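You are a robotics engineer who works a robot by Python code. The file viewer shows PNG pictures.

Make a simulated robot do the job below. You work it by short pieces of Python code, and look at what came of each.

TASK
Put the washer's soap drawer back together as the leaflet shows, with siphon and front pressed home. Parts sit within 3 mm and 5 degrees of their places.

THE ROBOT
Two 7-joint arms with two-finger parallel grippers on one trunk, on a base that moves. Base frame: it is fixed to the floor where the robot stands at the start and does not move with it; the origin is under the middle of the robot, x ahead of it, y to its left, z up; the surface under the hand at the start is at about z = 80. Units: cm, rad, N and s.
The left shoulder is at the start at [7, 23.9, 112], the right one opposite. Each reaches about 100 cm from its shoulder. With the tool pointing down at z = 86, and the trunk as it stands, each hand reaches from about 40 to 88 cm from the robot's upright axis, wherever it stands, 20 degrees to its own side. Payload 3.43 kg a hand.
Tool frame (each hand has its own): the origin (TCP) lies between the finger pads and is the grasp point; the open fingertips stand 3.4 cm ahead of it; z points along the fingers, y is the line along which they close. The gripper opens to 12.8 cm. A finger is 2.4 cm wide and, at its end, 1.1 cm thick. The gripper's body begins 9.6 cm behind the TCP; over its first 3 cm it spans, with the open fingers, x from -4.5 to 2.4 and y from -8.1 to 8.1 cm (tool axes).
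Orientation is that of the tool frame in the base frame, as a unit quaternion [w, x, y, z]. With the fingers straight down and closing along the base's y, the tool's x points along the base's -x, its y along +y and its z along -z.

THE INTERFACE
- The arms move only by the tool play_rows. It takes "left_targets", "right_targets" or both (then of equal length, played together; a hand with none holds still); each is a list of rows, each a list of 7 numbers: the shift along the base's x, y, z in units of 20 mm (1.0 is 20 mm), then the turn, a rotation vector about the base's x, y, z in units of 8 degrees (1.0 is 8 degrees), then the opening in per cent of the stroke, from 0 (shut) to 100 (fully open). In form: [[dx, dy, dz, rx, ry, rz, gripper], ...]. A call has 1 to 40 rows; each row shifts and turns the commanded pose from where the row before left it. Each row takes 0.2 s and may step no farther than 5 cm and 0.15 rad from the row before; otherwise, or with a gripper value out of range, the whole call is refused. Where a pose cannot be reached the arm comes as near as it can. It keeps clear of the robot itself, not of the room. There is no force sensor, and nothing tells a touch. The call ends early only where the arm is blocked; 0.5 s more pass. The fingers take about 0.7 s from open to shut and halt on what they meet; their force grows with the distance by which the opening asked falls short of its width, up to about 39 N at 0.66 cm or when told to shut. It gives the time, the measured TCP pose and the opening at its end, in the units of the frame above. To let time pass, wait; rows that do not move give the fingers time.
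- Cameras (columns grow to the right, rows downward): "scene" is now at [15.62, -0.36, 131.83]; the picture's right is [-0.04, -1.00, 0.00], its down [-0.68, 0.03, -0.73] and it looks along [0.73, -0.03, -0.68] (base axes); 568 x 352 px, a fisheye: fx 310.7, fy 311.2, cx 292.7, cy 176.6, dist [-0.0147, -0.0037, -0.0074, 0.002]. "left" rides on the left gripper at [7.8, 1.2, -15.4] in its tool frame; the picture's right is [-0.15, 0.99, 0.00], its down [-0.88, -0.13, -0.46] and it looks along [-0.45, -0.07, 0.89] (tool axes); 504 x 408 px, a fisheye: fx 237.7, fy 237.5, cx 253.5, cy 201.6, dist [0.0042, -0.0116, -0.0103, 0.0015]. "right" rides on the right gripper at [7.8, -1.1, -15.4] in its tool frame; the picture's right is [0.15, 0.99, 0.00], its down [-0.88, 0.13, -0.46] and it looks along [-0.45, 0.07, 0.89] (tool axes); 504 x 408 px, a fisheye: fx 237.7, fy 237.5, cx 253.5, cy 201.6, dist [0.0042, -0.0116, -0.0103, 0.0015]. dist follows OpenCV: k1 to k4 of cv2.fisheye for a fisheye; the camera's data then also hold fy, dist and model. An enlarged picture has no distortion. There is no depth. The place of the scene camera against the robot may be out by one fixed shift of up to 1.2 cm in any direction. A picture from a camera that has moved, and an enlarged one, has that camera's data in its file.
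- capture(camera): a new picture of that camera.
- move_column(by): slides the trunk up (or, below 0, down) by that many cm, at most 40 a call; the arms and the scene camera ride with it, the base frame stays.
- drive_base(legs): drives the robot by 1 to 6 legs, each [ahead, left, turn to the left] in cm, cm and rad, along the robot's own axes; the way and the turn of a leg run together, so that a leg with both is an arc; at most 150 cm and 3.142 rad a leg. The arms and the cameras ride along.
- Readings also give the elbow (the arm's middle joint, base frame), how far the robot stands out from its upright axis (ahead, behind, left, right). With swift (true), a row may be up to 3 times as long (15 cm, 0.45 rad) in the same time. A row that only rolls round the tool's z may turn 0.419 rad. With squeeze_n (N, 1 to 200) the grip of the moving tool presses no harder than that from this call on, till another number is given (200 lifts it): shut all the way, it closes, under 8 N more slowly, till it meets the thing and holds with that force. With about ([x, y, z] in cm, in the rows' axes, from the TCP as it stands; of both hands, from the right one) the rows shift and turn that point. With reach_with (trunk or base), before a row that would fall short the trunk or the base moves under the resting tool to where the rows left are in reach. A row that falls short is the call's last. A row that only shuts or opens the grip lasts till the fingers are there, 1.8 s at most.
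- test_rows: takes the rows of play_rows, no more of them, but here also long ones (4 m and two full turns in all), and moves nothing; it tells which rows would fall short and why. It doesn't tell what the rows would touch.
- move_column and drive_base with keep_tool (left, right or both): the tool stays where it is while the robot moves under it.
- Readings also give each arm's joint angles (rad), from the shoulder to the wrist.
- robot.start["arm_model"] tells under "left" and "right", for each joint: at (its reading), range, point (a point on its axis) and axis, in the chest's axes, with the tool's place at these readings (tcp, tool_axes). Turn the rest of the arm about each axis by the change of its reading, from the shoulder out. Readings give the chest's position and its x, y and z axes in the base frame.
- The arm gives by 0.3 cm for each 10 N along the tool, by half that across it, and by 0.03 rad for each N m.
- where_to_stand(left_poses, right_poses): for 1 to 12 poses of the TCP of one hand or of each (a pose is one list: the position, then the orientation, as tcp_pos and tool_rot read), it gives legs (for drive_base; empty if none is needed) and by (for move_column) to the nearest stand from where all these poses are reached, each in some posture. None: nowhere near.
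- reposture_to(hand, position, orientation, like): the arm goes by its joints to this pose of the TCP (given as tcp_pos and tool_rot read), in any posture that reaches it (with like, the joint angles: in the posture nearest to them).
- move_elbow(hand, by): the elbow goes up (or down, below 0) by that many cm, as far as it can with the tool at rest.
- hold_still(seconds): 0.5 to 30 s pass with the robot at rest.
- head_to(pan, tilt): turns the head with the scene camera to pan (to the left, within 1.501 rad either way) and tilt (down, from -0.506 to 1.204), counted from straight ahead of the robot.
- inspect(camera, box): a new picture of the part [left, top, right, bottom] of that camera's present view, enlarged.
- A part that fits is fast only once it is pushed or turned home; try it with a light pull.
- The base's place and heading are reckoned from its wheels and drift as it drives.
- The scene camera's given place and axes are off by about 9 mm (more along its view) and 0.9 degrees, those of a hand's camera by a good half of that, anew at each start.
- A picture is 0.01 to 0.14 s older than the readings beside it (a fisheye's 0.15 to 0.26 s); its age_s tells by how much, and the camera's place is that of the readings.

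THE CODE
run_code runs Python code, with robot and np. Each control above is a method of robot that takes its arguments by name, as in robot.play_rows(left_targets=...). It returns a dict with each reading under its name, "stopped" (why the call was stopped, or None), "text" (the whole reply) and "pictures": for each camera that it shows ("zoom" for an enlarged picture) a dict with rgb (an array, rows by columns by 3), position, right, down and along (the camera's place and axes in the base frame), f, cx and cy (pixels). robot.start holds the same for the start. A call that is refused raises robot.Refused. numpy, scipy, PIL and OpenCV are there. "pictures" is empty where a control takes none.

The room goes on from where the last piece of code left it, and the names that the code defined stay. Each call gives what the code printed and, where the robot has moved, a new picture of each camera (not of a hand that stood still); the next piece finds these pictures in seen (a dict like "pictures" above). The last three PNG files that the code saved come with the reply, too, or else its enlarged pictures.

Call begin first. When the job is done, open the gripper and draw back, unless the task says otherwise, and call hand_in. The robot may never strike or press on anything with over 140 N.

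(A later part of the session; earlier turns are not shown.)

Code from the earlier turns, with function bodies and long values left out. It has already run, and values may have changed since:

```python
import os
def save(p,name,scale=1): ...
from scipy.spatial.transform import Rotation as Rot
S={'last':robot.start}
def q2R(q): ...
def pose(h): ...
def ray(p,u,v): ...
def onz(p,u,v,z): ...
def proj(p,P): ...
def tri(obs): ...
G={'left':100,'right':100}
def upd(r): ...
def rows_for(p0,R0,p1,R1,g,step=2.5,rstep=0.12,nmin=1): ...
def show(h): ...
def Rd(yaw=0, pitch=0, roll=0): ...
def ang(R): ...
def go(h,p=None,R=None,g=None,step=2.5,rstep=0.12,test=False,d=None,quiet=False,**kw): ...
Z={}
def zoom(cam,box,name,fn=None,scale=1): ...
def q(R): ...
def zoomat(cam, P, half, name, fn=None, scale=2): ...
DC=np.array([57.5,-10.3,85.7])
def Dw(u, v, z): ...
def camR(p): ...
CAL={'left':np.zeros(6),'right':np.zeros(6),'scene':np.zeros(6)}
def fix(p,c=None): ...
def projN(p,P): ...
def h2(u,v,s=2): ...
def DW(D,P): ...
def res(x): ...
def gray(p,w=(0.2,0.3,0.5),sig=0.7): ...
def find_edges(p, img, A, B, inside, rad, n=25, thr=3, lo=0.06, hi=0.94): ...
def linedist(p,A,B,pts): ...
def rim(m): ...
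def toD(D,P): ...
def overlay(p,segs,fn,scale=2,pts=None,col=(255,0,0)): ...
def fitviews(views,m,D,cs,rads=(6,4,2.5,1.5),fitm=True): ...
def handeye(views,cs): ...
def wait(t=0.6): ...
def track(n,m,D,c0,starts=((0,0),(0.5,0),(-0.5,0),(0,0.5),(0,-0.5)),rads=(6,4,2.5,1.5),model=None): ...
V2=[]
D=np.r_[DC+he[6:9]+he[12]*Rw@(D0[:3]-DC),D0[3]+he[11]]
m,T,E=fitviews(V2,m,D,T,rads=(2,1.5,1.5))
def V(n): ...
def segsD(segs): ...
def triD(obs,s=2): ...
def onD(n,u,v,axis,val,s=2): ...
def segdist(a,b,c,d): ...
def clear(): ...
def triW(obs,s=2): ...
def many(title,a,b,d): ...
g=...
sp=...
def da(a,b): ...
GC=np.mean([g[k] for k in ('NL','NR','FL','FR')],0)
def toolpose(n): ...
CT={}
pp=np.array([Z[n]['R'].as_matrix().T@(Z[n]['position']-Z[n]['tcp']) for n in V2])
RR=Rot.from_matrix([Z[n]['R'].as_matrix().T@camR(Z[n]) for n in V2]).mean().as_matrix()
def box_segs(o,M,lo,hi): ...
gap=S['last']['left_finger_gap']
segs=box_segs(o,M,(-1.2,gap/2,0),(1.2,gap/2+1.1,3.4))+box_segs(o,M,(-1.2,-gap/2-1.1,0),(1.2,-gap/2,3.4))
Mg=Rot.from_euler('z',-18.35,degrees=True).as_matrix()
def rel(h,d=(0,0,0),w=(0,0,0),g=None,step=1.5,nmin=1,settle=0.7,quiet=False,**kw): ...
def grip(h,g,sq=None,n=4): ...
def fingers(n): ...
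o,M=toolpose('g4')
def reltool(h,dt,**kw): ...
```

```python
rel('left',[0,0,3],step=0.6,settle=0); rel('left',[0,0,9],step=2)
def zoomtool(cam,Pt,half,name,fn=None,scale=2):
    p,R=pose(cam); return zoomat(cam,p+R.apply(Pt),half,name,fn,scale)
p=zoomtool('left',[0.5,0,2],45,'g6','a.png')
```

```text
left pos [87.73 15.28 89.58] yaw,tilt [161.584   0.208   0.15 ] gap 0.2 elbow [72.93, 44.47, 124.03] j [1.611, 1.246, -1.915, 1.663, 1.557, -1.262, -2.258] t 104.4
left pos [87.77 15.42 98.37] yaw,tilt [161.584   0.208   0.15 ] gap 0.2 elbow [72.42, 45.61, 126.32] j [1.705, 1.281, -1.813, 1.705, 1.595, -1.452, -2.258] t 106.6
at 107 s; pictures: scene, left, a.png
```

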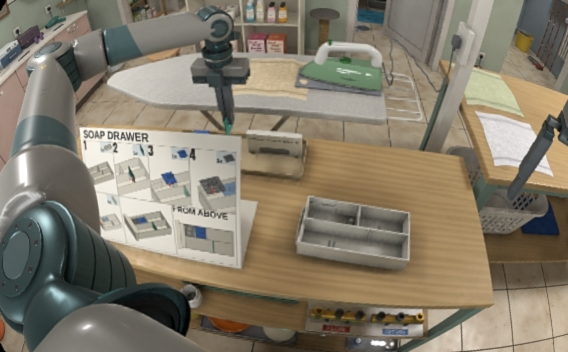

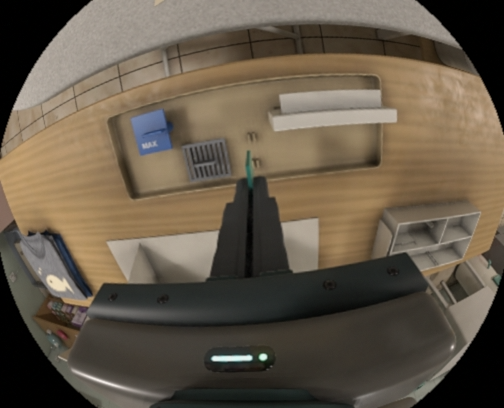

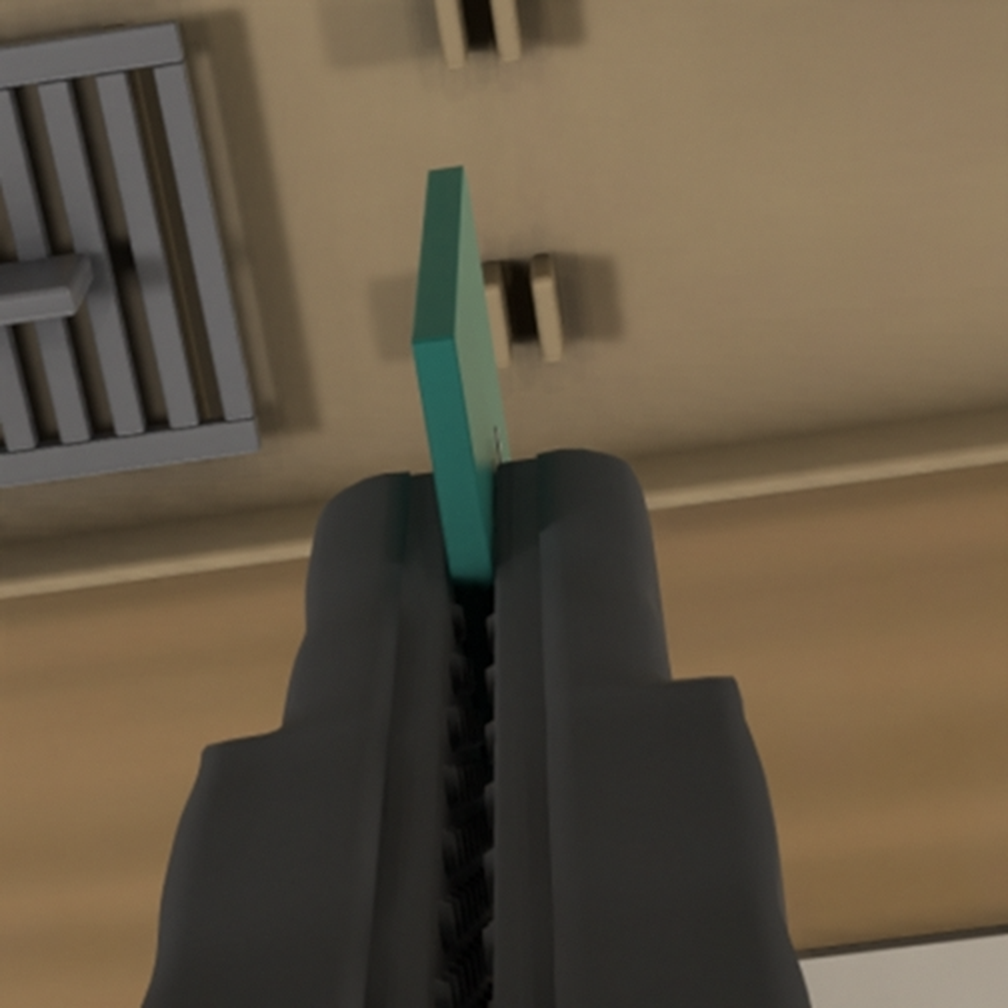

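```python
def ontool(n,u,v,axis,val,s=2):
    o,d=ray(fix(Z[n]),*h2(u,v,s)); t,M=toolpose(n); o1=M.T@(o-t); d1=M.T@d; return o1+d1*(val-o1[axis])/d1[axis]
print([ontool('g6',u,v,2,0.96) for u,v in [(414,343),(455,339)]],[ontool('g6',u,v,2,5.56) for u,v in [(429,170),(463,166)]])
SL=DW(D,(15.525,3.405,0))[0]; print(SL)
go('left',[80,-5,101],Rd(-200),quiet=True); clear()
go('left',[SL[0],SL[1],95],Rd(-202.845)); wait(0.8)
p=zoomat('left',DC+[0,0,0],130,'h1')
sc_,T['h1'],_=track('h1',m,D,CAL['left'],starts=((0,0),)); print(sc_,(T['h1']-CAL['left'])[:3],np.degrees((T['h1']-CAL['left'])[3:]))
overlay(V('h1'),segsD(rim(m)),'a.png')
```

```text
[array([ 3.048, -0.068,  0.96 ]), array([3.036, 0.215, 0.96 ])] [array([ 3.054, -0.078,  5.56 ]), array([3.047, 0.211, 5.56 ])]
[ 53.006 -11.744  85.498]
leaflet clearance: forearm axis 21.4, hand axis 20.5, camera 30.7
left pos [ 52.88 -11.9   95.18] yaw,tilt [157.403  -0.18    0.315] gap 0.2 elbow [73.59, 14.15, 125.22] j [1.613, 0.525, -1.787, 2.105, 1.492, -1.381, -1.168] t 112.6
285 [-0.067  0.004  0.081] [0.023 0.014 0.098]
at 113 s; pictures: scene, left, a.png
```

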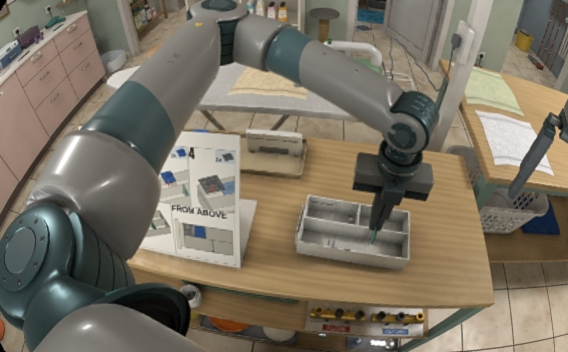

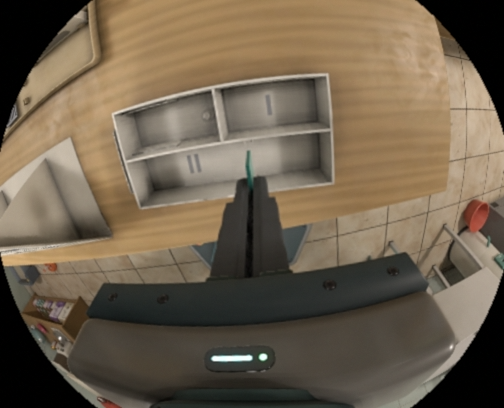

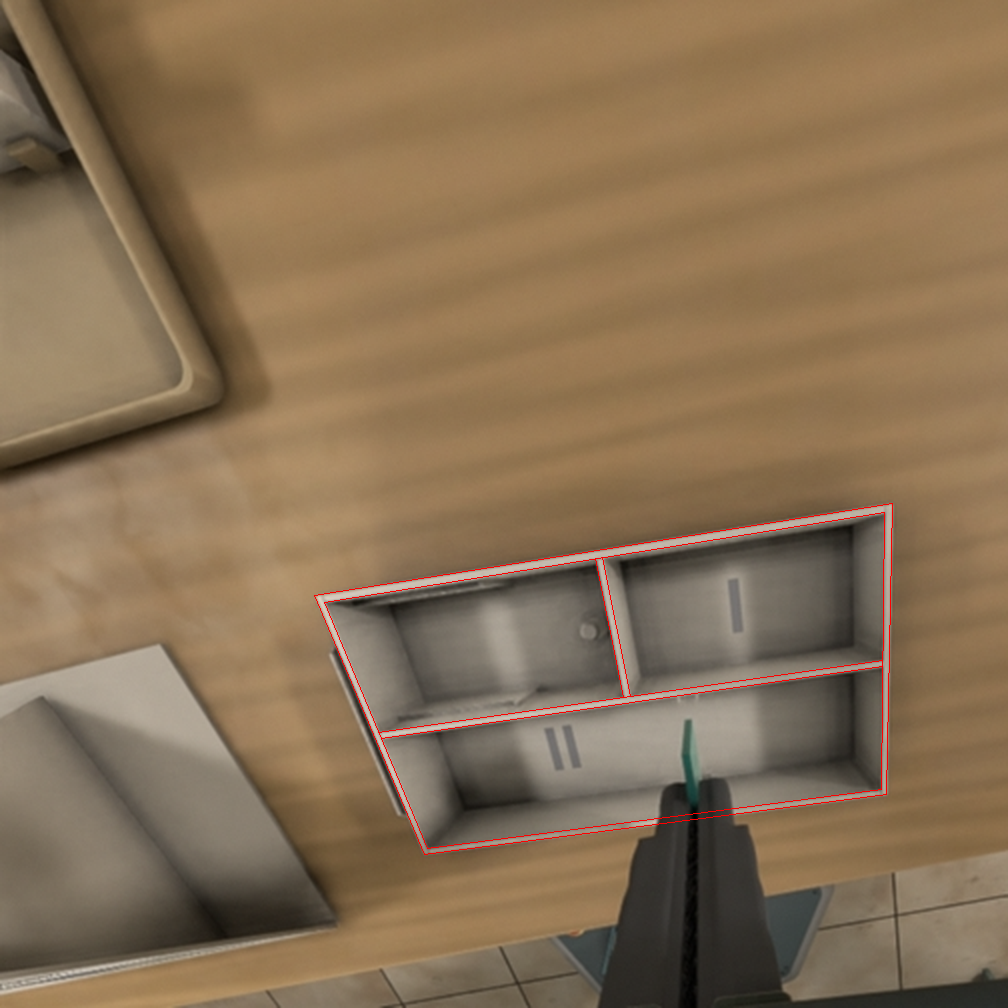

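```python
PO=DW(D,(33,3.4,9))[0]; print(PO)
go('right',PO+[0,0,10],Rd(67,45),test=True)
go('right',PO+[0,0,10],Rd(20,45),test=True)
```

```text
[ 46.217 -27.846  94.498]
right hand would fall short: row 12, 13, 14, 15, 16, 17, 18 (row 12: joint 7 at its end (1 is at the shoulder); short by 0.9 cm and 0.105 rad; another posture of the arm reaches the last pose; with reach_with the robot looks for a place from which the rows are in reach)
every row is in reach
at 113 s; pictures: scene
```

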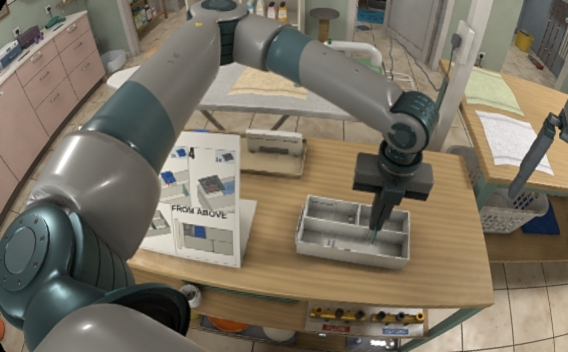

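```python
PO=DW(D,(34,3.4,6))[0]; print(PO)
p0,Rr=pose('right')
rows=rows_for(p0,Rr,np.array([42,-34,110.]),Rd(-113,0),100)+rows_for(np.array([42,-34,110.]),Rd(-113,0),PO,Rd(-113,-62),100)
print(len(rows),robot.test_rows(right_targets=rows)['text'])
```

```text
[ 45.829 -28.767  91.498]
20 every row is in reach
at 113 s; pictures: scene
```

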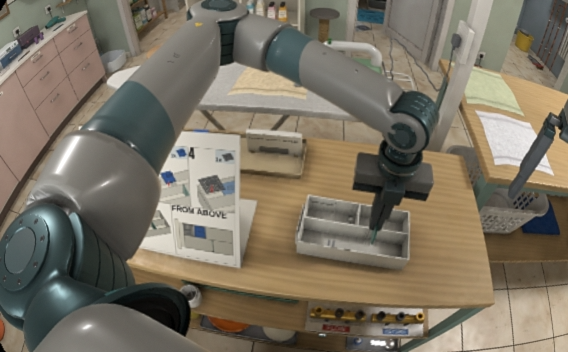

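```python
go('right',[42,-34,110.],Rd(-113,0)); go('right',PO,Rd(-113,-62)); wait(0.8)
p=zoomat('right',DW(D,(14,6,0))[0],85,'r1')
sc_,T['r1'],_=track('r1',m,D,CAL['right'],starts=[(a,b) for a in (-1,0,1) for b in (-1,0,1)],rads=(8,5,3,1.5)); print(sc_,T['r1'][:3],np.degrees(T['r1'][3:]))
overlay(V('r1'),segsD(rim(m)),'a.png')
```

```text
right pos [ 42.01 -33.93 110.18] yaw,tilt [-112.842   -0.095    0.063] gap 12.78 elbow [10.59, -46.82, 130.39] j [1.73, 0.586, -1.525, 1.859, -1.408, 1.66, -0.674] t 116.7
right pos [ 45.64 -28.72  91.49] yaw,tilt [-112.783  -62.134   -0.21 ] gap 12.78 elbow [3.84, -44.02, 106.65] j [1.012, 0.67, -1.244, 1.506, -0.927, 1.197, -1.445] t 119.3
172 [ 0.134 -0.333  0.537] [-0.007 -0.331 -0.602]
at 120 s; pictures: scene, right, a.png
```

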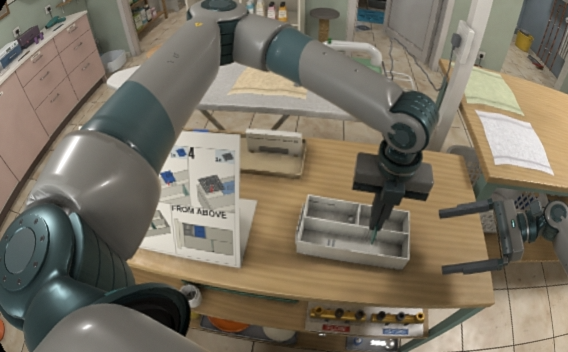

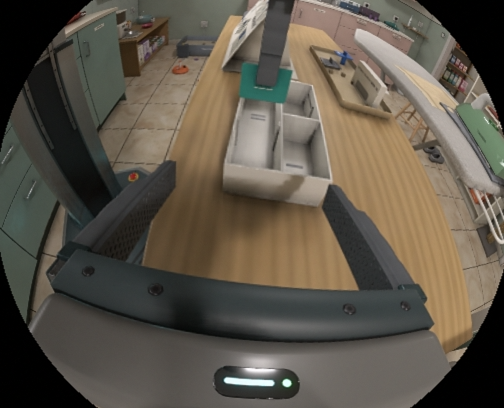

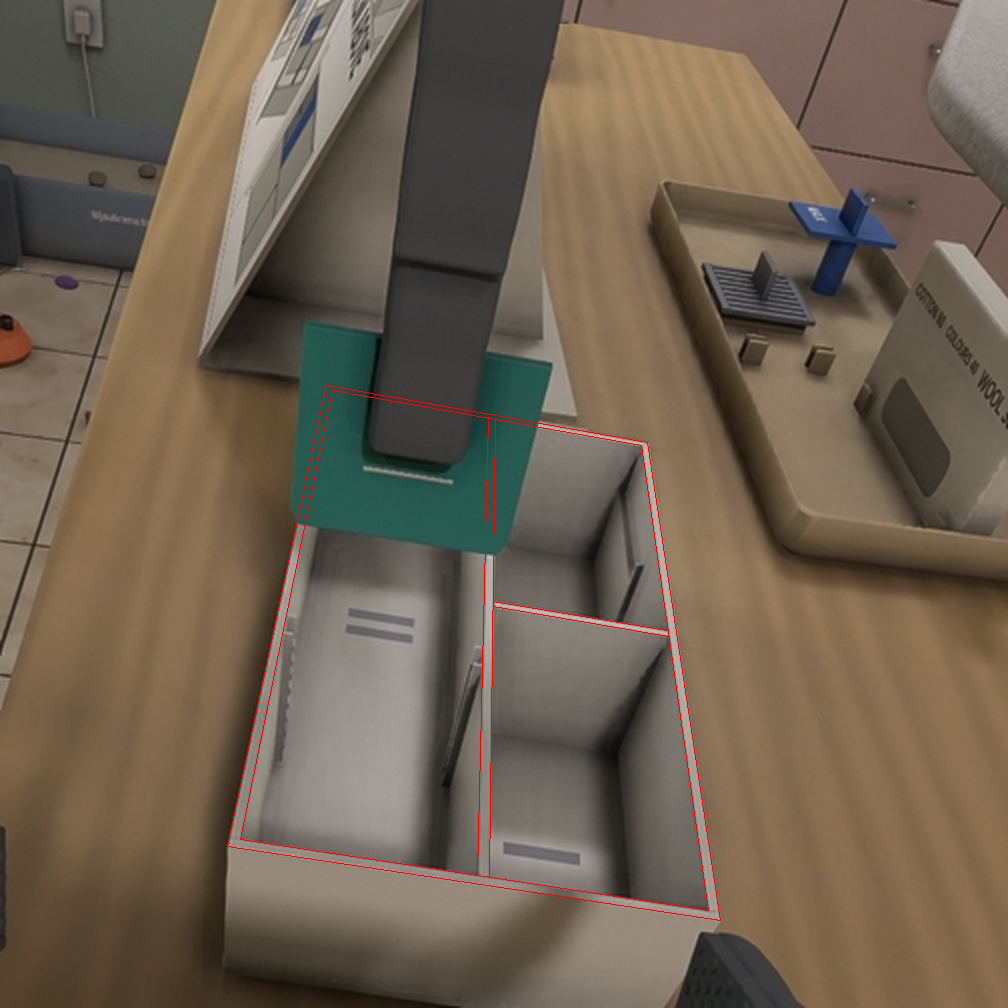

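```python
def RD():
    a=D[3]; return np.array([[np.sin(a),-np.cos(a),0],[np.cos(a),np.sin(a),0],[0,0,1]]).T
CNT=[0]
def locate(half=120,centre=(12.5,6.5,0),model=None,fn=None,cam='left'):
    CNT[0]+=1; n='L%d'%CNT[0]
    zoomat(cam,DW(D,centre)[0],half,n)
    sc_,T[n],_=track(n,m,D,CAL[cam],starts=((0,0),),rads=(4,2.5,1.5),model=model)
    if fn: overlay(V(n),segsD((model or rim)(m)),fn)
    else: save(Z[n],'z.png',0.1); os.remove('z.png')
    # true tool pose: the tracked camera, undone by the mounting
    pt=V(n); Mt=camR(pt); c=CAL[cam]; Mn=Mt@Rot.from_rotvec(c[3:]).as_matrix().T; on=pt['position']-Mn@c[:3]
    M=Mn@CT[cam][1].T; o=on-M@CT[cam][0]
    t0,M0=toolpose(n)
    print(n,'inliers',sc_,'true tcp',o,'ang',ang(Rot.from_matrix(M)),' minus reading',o-t0)
    S['n']=n
    return o,M
def correct(o,M,Pt,target,Rt,dz=None):
    # shift and turn that bring the tool point Pt to the drawer point target with orientation Rt
    o2=DW(D,target)[0]-Rt.apply(Pt); w=(Rt*Rot.from_matrix(M).inv()).as_rotvec(degrees=True)
    print('now',toD(D,o+M@np.array(Pt)),'shift',o2-o,'turn',w); return o2-o,w
PT=[0.045,0.07,5.56]; RT=Rd(np.degrees(D[3])-180)
o,M=locate(110); d,w=correct(o,M,PT,(15.525,3.405,1.5),RT); rel('left',d,w)
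o,M=locate(125,fn='a.png'); d,w=correct(o,M,PT,(15.525,3.405,1.5),RT)
zoomat('right',DW(D,(15.5,3.4,1))[0],42,'r2','b.png'); T['r2']=T['r1']
```

```text
L1 inliers 271 true tcp [ 52.84  -11.688  95.041] ang [157.363  -0.314   0.306]  minus reading [ 0.025  0.078 -0.101]
now [15.637  3.306  3.985] shift [ 0.152  0.026 -2.484] turn [ 0.403  0.171 -0.207]
left pos [ 53.03 -11.9   92.53] yaw,tilt [157.043   0.046  -0.225] gap 0.2 elbow [73.52, 13.9, 123.87] j [1.573, 0.52, -1.81, 2.08, 1.452, -1.365, -1.183] t 121.7
L2 inliers 276 true tcp [ 52.974 -11.704  92.507] ang [157.039  -0.026  -0.25 ]  minus reading [-0.023 -0.108 -0.062]
now [15.547  3.408  1.449] shift [0.017 0.043 0.05 ] turn [-0.22   0.122  0.115]
at 122 s; pictures: scene, left, a.png, b.png
```

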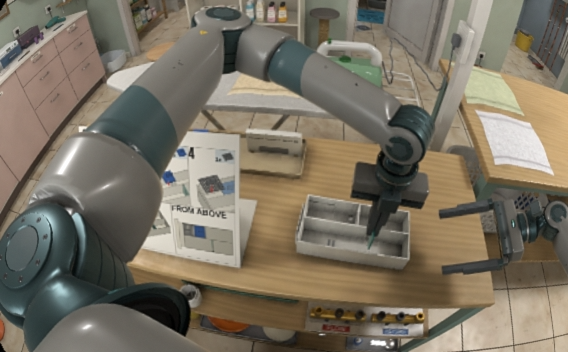

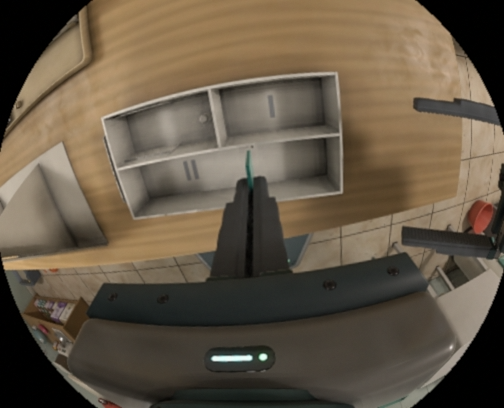

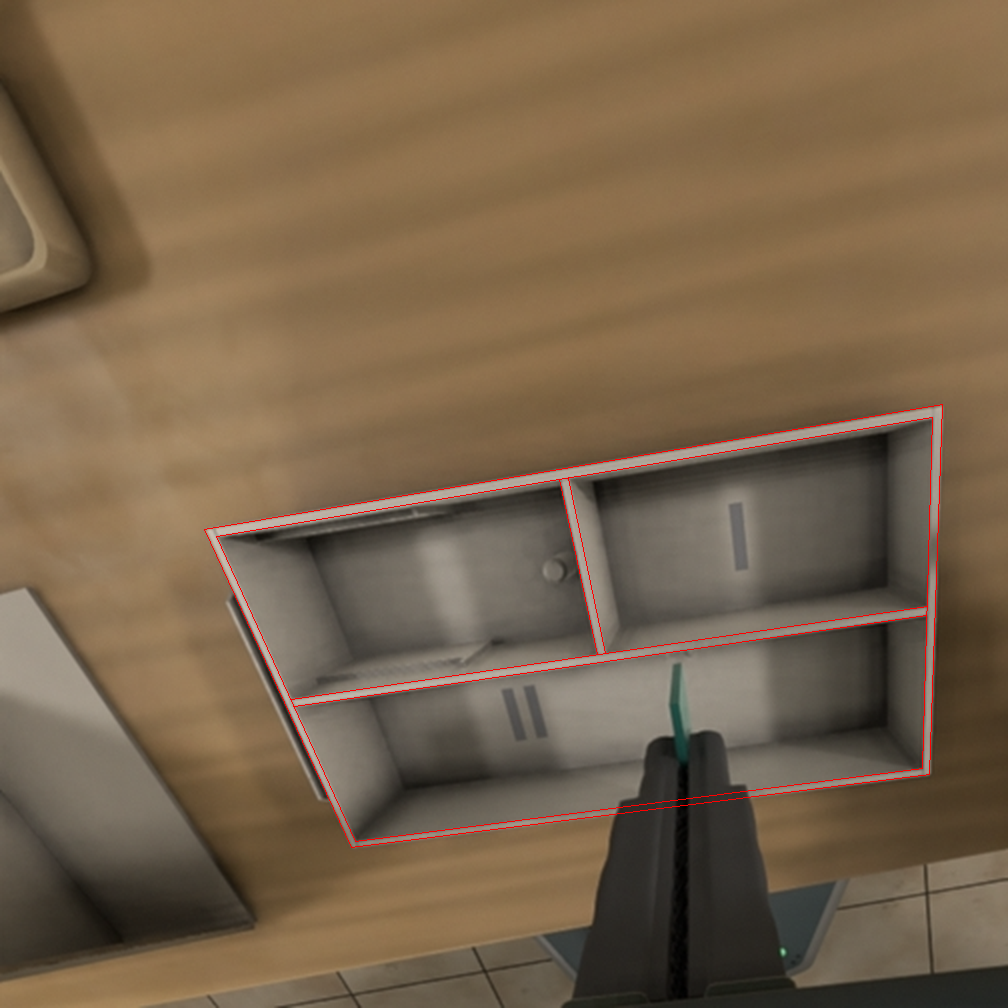

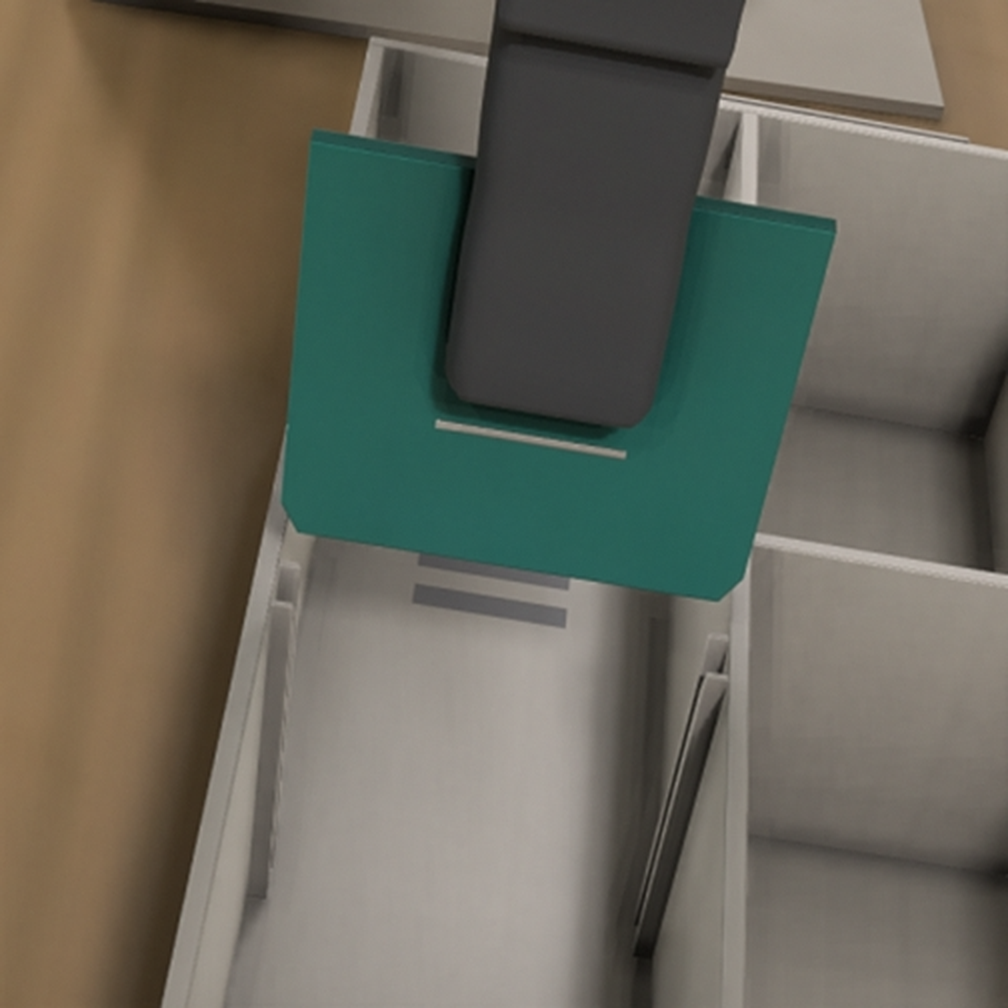

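```python
print([onD('r2',u,v,0,15.69) for u,v in [(311,140),(836,232),(283,503),(298,532),(720,601),(745,577)]])
print([onD('r2',u,v,2,0) for u,v in [(273,601),(293,604),(705,673),(727,677)]])
rel('left',d+[0,0,-1.0],w,step=0.5)
o,M=locate(135); d,w=correct(o,M,PT,(15.525,3.405,0.5),RT)
zoomat('right',DW(D,(15.5,3.4,0))[0],42,'r3','b.png'); T['r3']=T['r1']
zoomat('left',DW(D,(15.5,6,0))[0],42,'r3l','a.png')
```

```text
[array([15.69 ,  0.339,  5.945]), array([15.69 ,  6.435,  5.949]), array([15.69 ,  0.368,  1.335]), array([15.69 ,  0.595,  0.952]), array([15.69 ,  6.216,  0.969]), array([15.69 ,  6.455,  1.379])]
[array([15.891,  0.359,  0.   ]), array([15.885,  0.628,  0.   ]), array([15.913,  6.235,  0.   ]), array([15.921,  6.538,  0.   ])]
left pos [ 52.97 -11.81  91.59] yaw,tilt [157.043   0.046  -0.225] gap 0.2 elbow [73.78, 13.94, 123.21] j [1.557, 0.52, -1.819, 2.075, 1.433, -1.358, -1.183] t 123.2
L3 inliers 273 true tcp [ 52.991 -11.674  91.592] ang [157.043   0.004  -0.258]  minus reading [-0.032 -0.095  0.025]
now [15.511  3.409  0.534] shift [ 0.     0.012 -0.034] turn [-0.24   0.096  0.112]
at 123 s; pictures: scene, left, b.png, a.png
```

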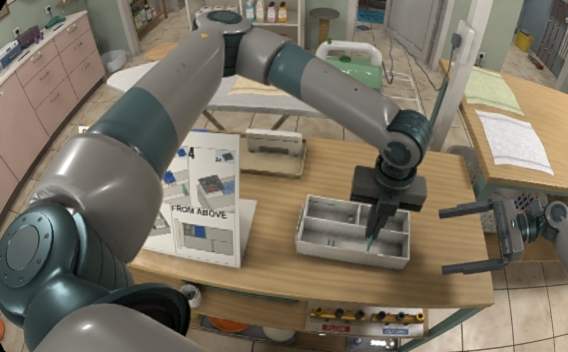

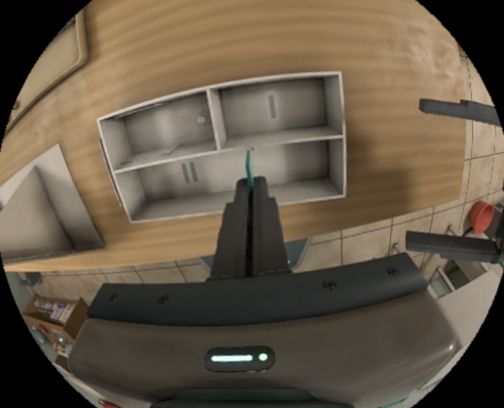

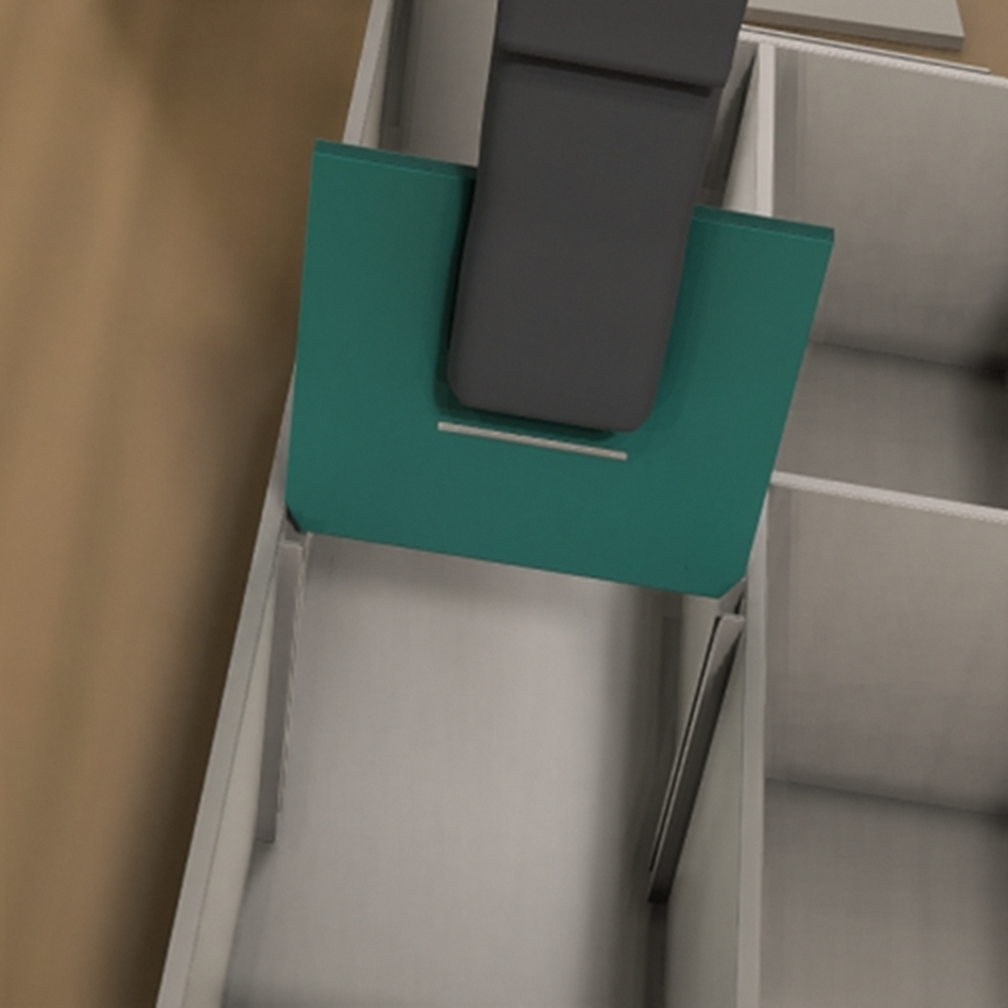

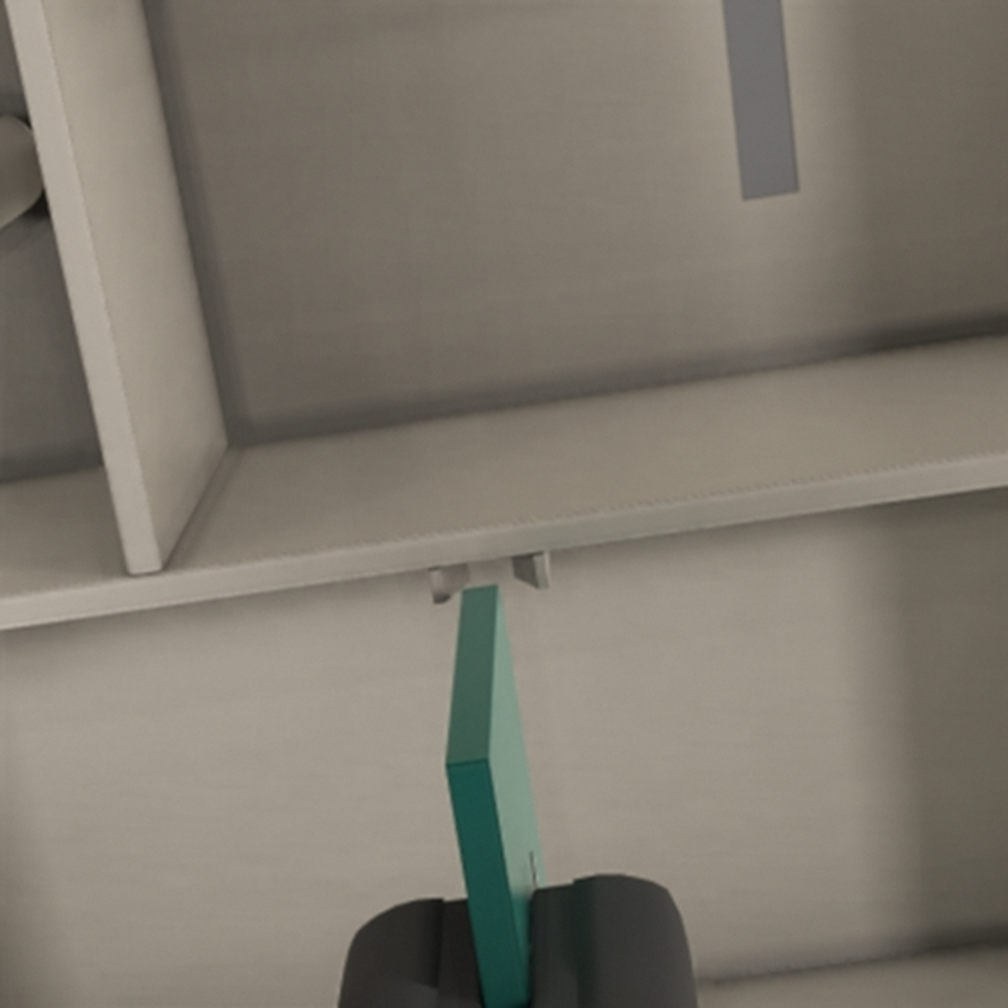

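```python
rel('left',[0,0,-2.0],step=0.25)
o,M=locate(140); d,w=correct(o,M,PT,(15.525,3.405,-1.5),RT)
zoomat('right',DW(D,(15.5,3.4,0))[0],42,'r3','b.png'); T['r3']=T['r1']
zoomat('left',DW(D,(15.5,6,0))[0],42,'r3l','a.png')
```

```text
left pos [ 53.12 -11.73  89.84] yaw,tilt [156.931  -0.066  -0.247] gap 0.2 elbow [73.92, 14.0, 122.01] j [1.525, 0.517, -1.834, 2.065, 1.395, -1.342, -1.182] t 125.8
L4 inliers 265 true tcp [ 53.057 -11.718  89.721] ang [157.281   0.045  -0.196]  minus reading [ 0.036 -0.018 -0.029]
now [15.533  3.483 -1.337] shift [-0.065  0.057 -0.163] turn [-0.198  0.034 -0.126]
at 126 s; pictures: scene, left, b.png, a.png
```

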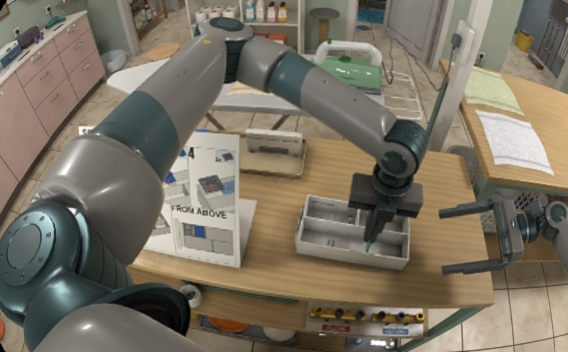

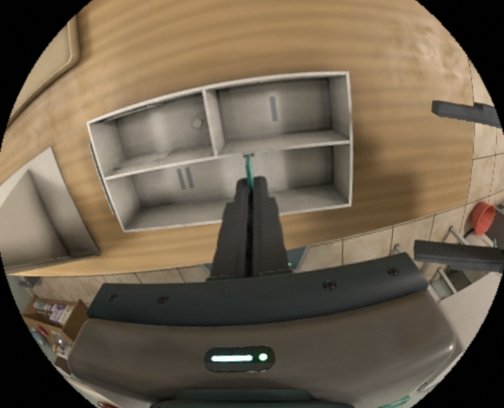

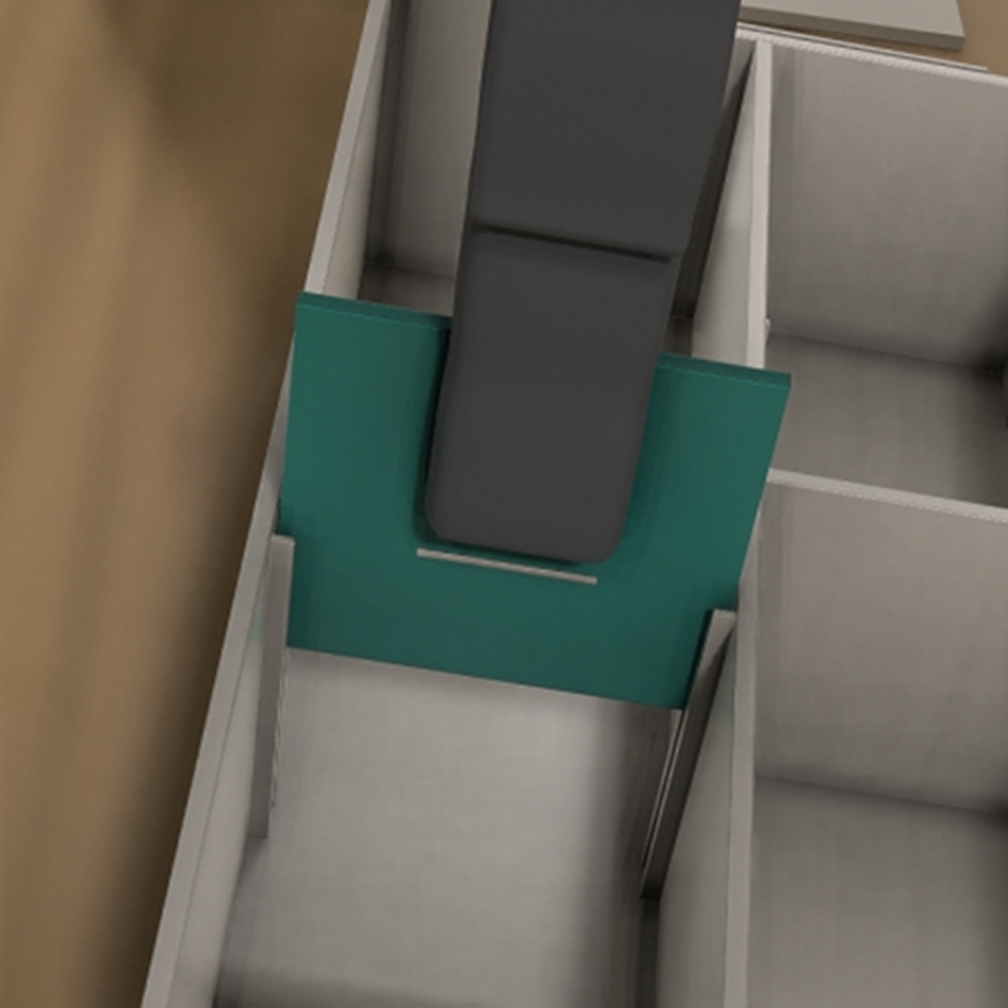

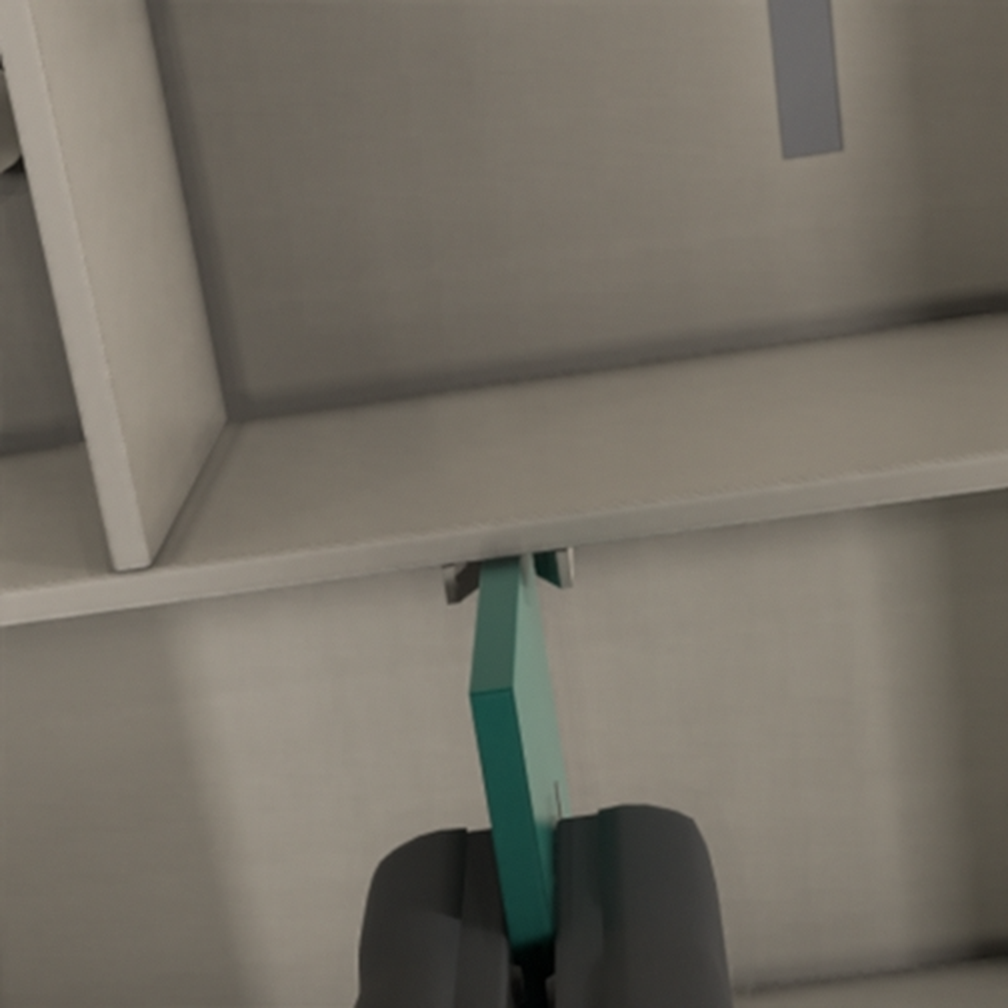

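```python
rel('left',[-0.04,0.03,-3.15],step=0.3)
o,M=locate(150); d,w=correct(o,M,PT,(15.525,3.405,-4.6),RT)
zoomat('right',DW(D,(15.5,3.4,-1))[0],42,'r3','b.png'); T['r3']=T['r1']
```

```text
left pos [ 53.04 -11.76  86.56] yaw,tilt [157.043   0.068  -0.337] gap 0.2 elbow [73.03, 13.65, 119.74] j [1.473, 0.508, -1.859, 2.033, 1.339, -1.316, -1.187] t 129.1
L5 inliers 267 true tcp [ 52.984 -11.72   86.524] ang [157.201   0.086  -0.268]  minus reading [ 0.052 -0.066 -0.007]
now [15.556  3.412 -4.534] shift [ 0.008  0.059 -0.066] turn [-0.28   0.024 -0.046]
at 129 s; pictures: scene, left, b.png
```

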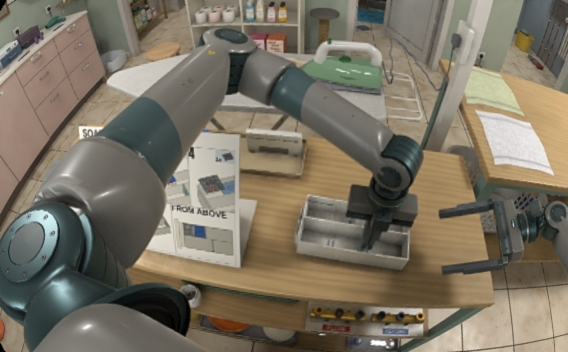

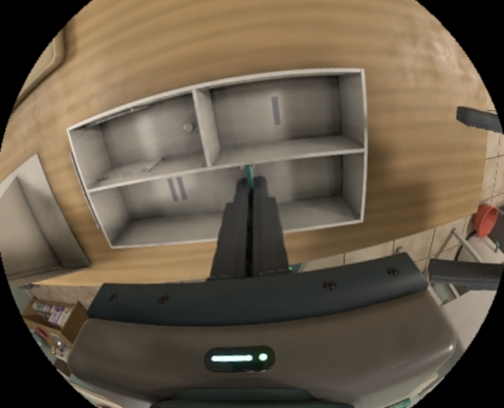

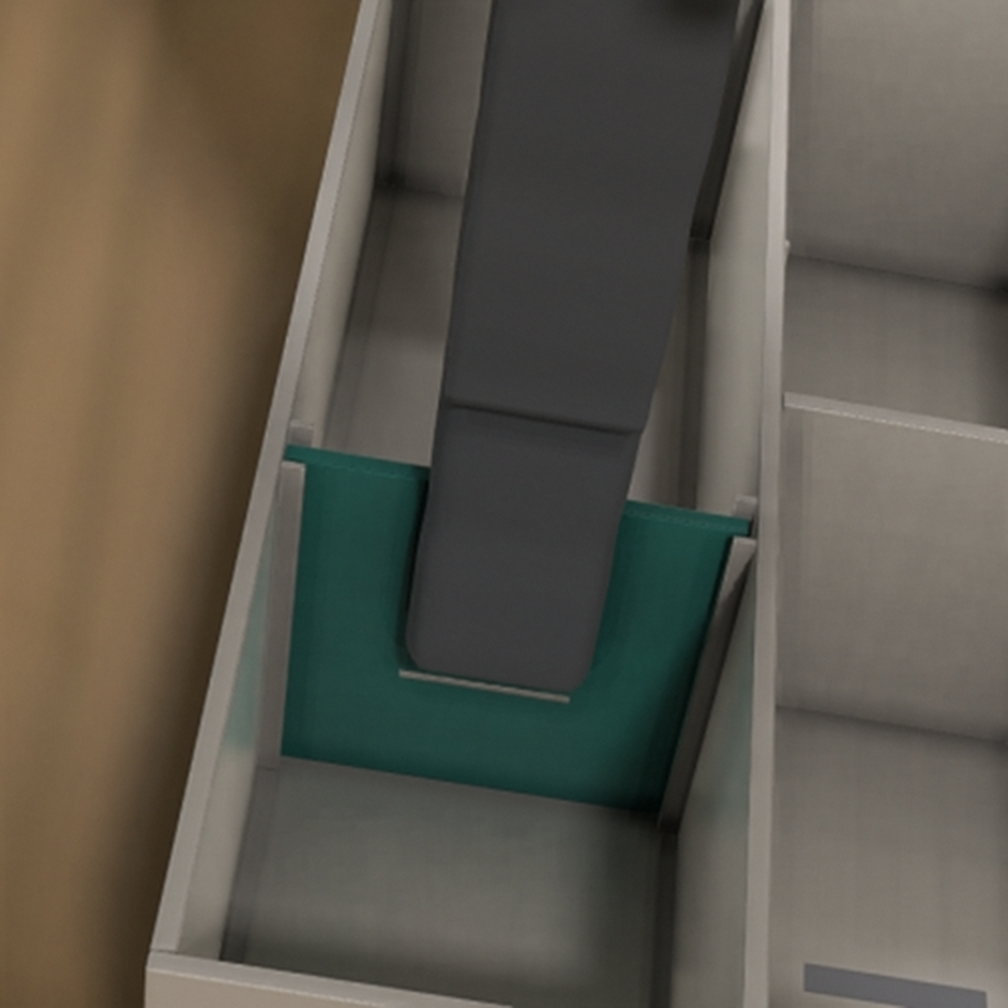

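```python
rel('left',[0,0,-0.08],settle=0)
grip('left',16)
rel('left',[0,0,12],step=2)
zoomat('right',DW(D,(15.5,3.4,-1))[0],42,'r3','b.png'); T['r3']=T['r1']
o,M=locate(105,fn='a.png')
```

```text
left pos [ 53.04 -11.76  86.56] yaw,tilt [157.043   0.068  -0.337] gap 0.2 elbow [73.03, 13.65, 119.74] j [1.473, 0.508, -1.859, 2.033, 1.339, -1.316, -1.187] t 129.3
left pos [ 52.96 -11.76  86.5 ] yaw,tilt [157.043   0.225   0.046] gap 2.1 elbow [73.21, 13.54, 119.31] j [1.47, 0.51, -1.859, 2.035, 1.333, -1.311, -1.187] t 131.2
left pos [ 53.05 -11.78  98.32] yaw,tilt [157.043   0.225   0.046] gap 2.1 elbow [73.98, 14.64, 127.07] j [1.644, 0.536, -1.742, 2.105, 1.557, -1.422, -1.192] t 133.7
L6 inliers 268 true tcp [ 53.067 -11.757  98.344] ang [157.182   0.103  -0.094]  minus reading [-0.067 -0.043 -0.046]
at 134 s; pictures: scene, left, b.png, a.png
```

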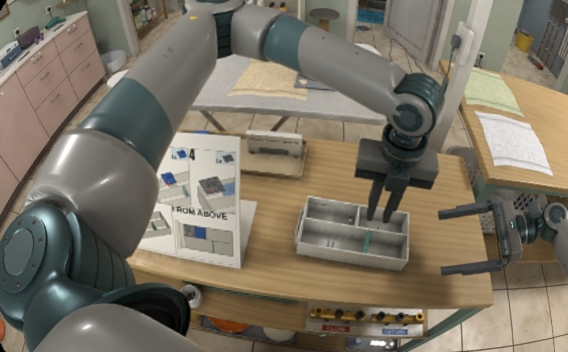

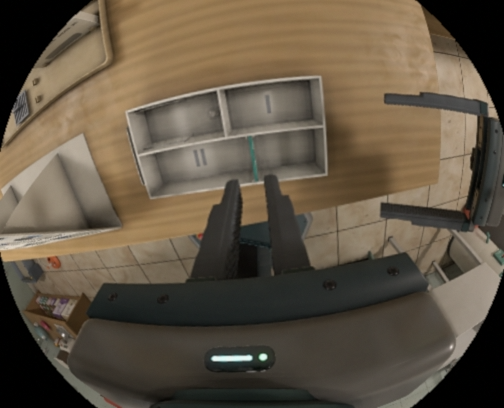

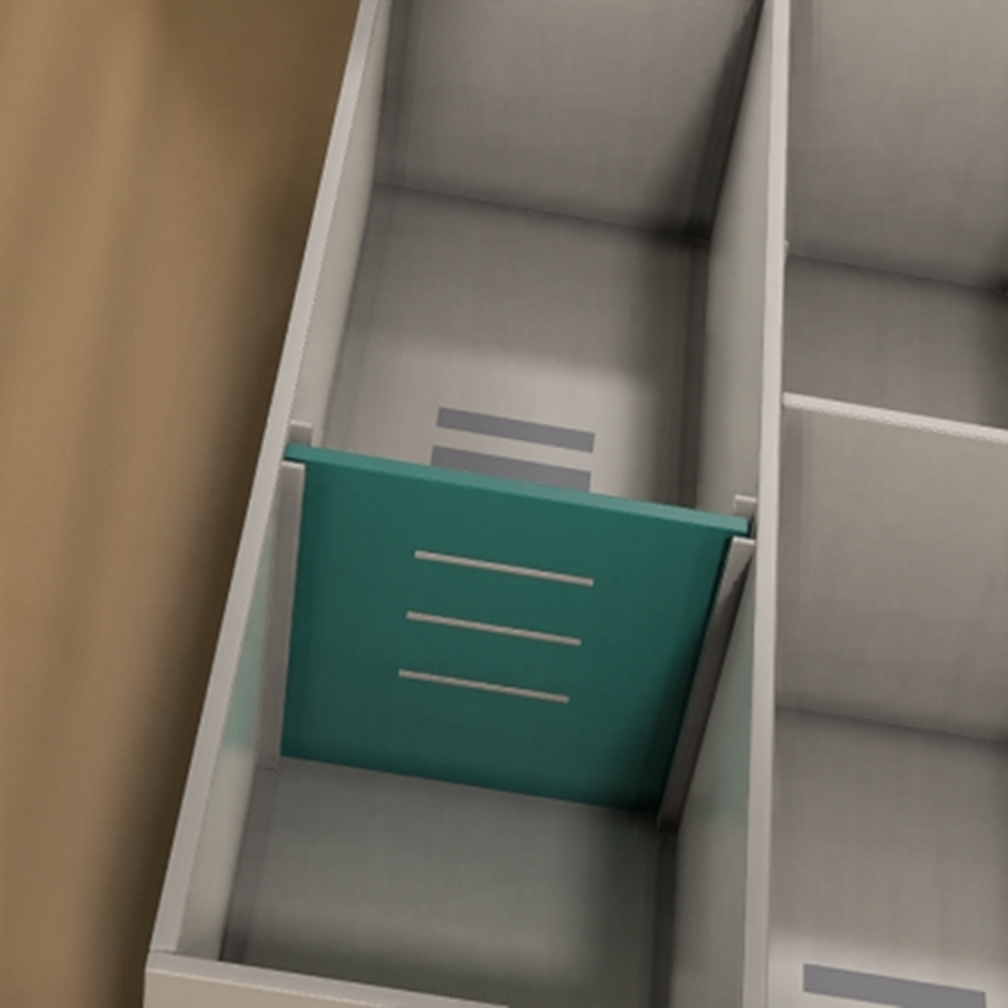

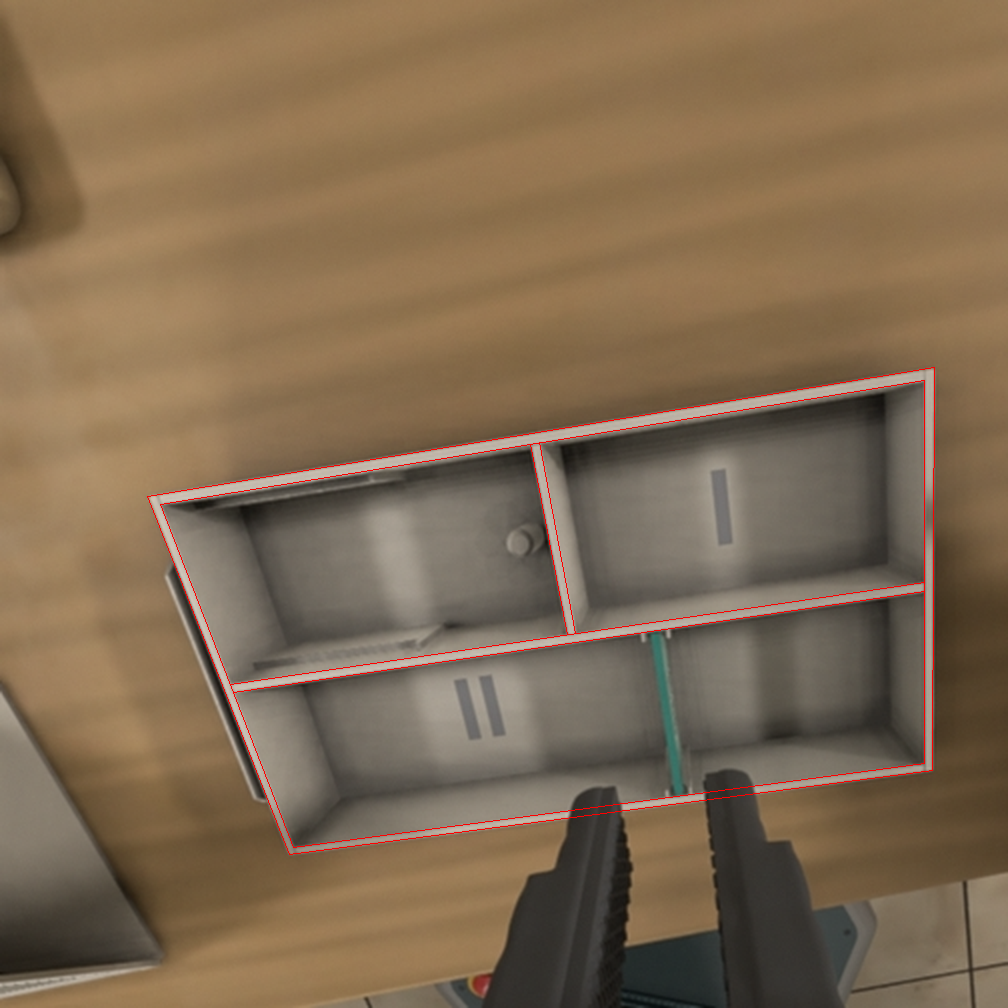

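```python
go('left',[78,-5,106],Rd(-130),quiet=True)
ST=(sp['tL']+sp['tR'])/2; SC=np.mean([sp[k] for k in ('NL','NR','FL','FR')],0); print(ST,SC)
go('left',[ST[0],ST[1],100],Rd(-108.4),quiet=True); clear()
go('left',[ST[0],ST[1],93.5],Rd(-108.4),g=16); wait(0.8); clear()
zoomat('left',SC,45,'s3','a.png')
Ms=Rot.from_euler('z',-18.4,degrees=True).as_matrix()
overlay(V('s3'),fingers('s3')+box_segs(SC,Ms,(-2.8,-2.56,-0.2),(2.8,2.56,0))+box_segs(ST,Ms,(-.2,-1.45,-1.67),(.2,1.45,0)),'b.png')
```

```text
[96.723 25.622 85.535] [97.016 26.42  83.864]
leaflet clearance: forearm axis 18.5, hand axis 21.5, camera 24.6
left pos [96.8  25.67 93.76] yaw,tilt [-108.071   -0.211    0.295] gap 2.1 elbow [71.29, 47.58, 123.89] j [1.599, 1.335, -1.794, 1.381, 1.607, -1.374, -1.058] t 142.1
leaflet clearance: forearm axis 15.8, hand axis 21.7, camera 23.1
at 143 s; pictures: scene, left, a.png, b.png
```

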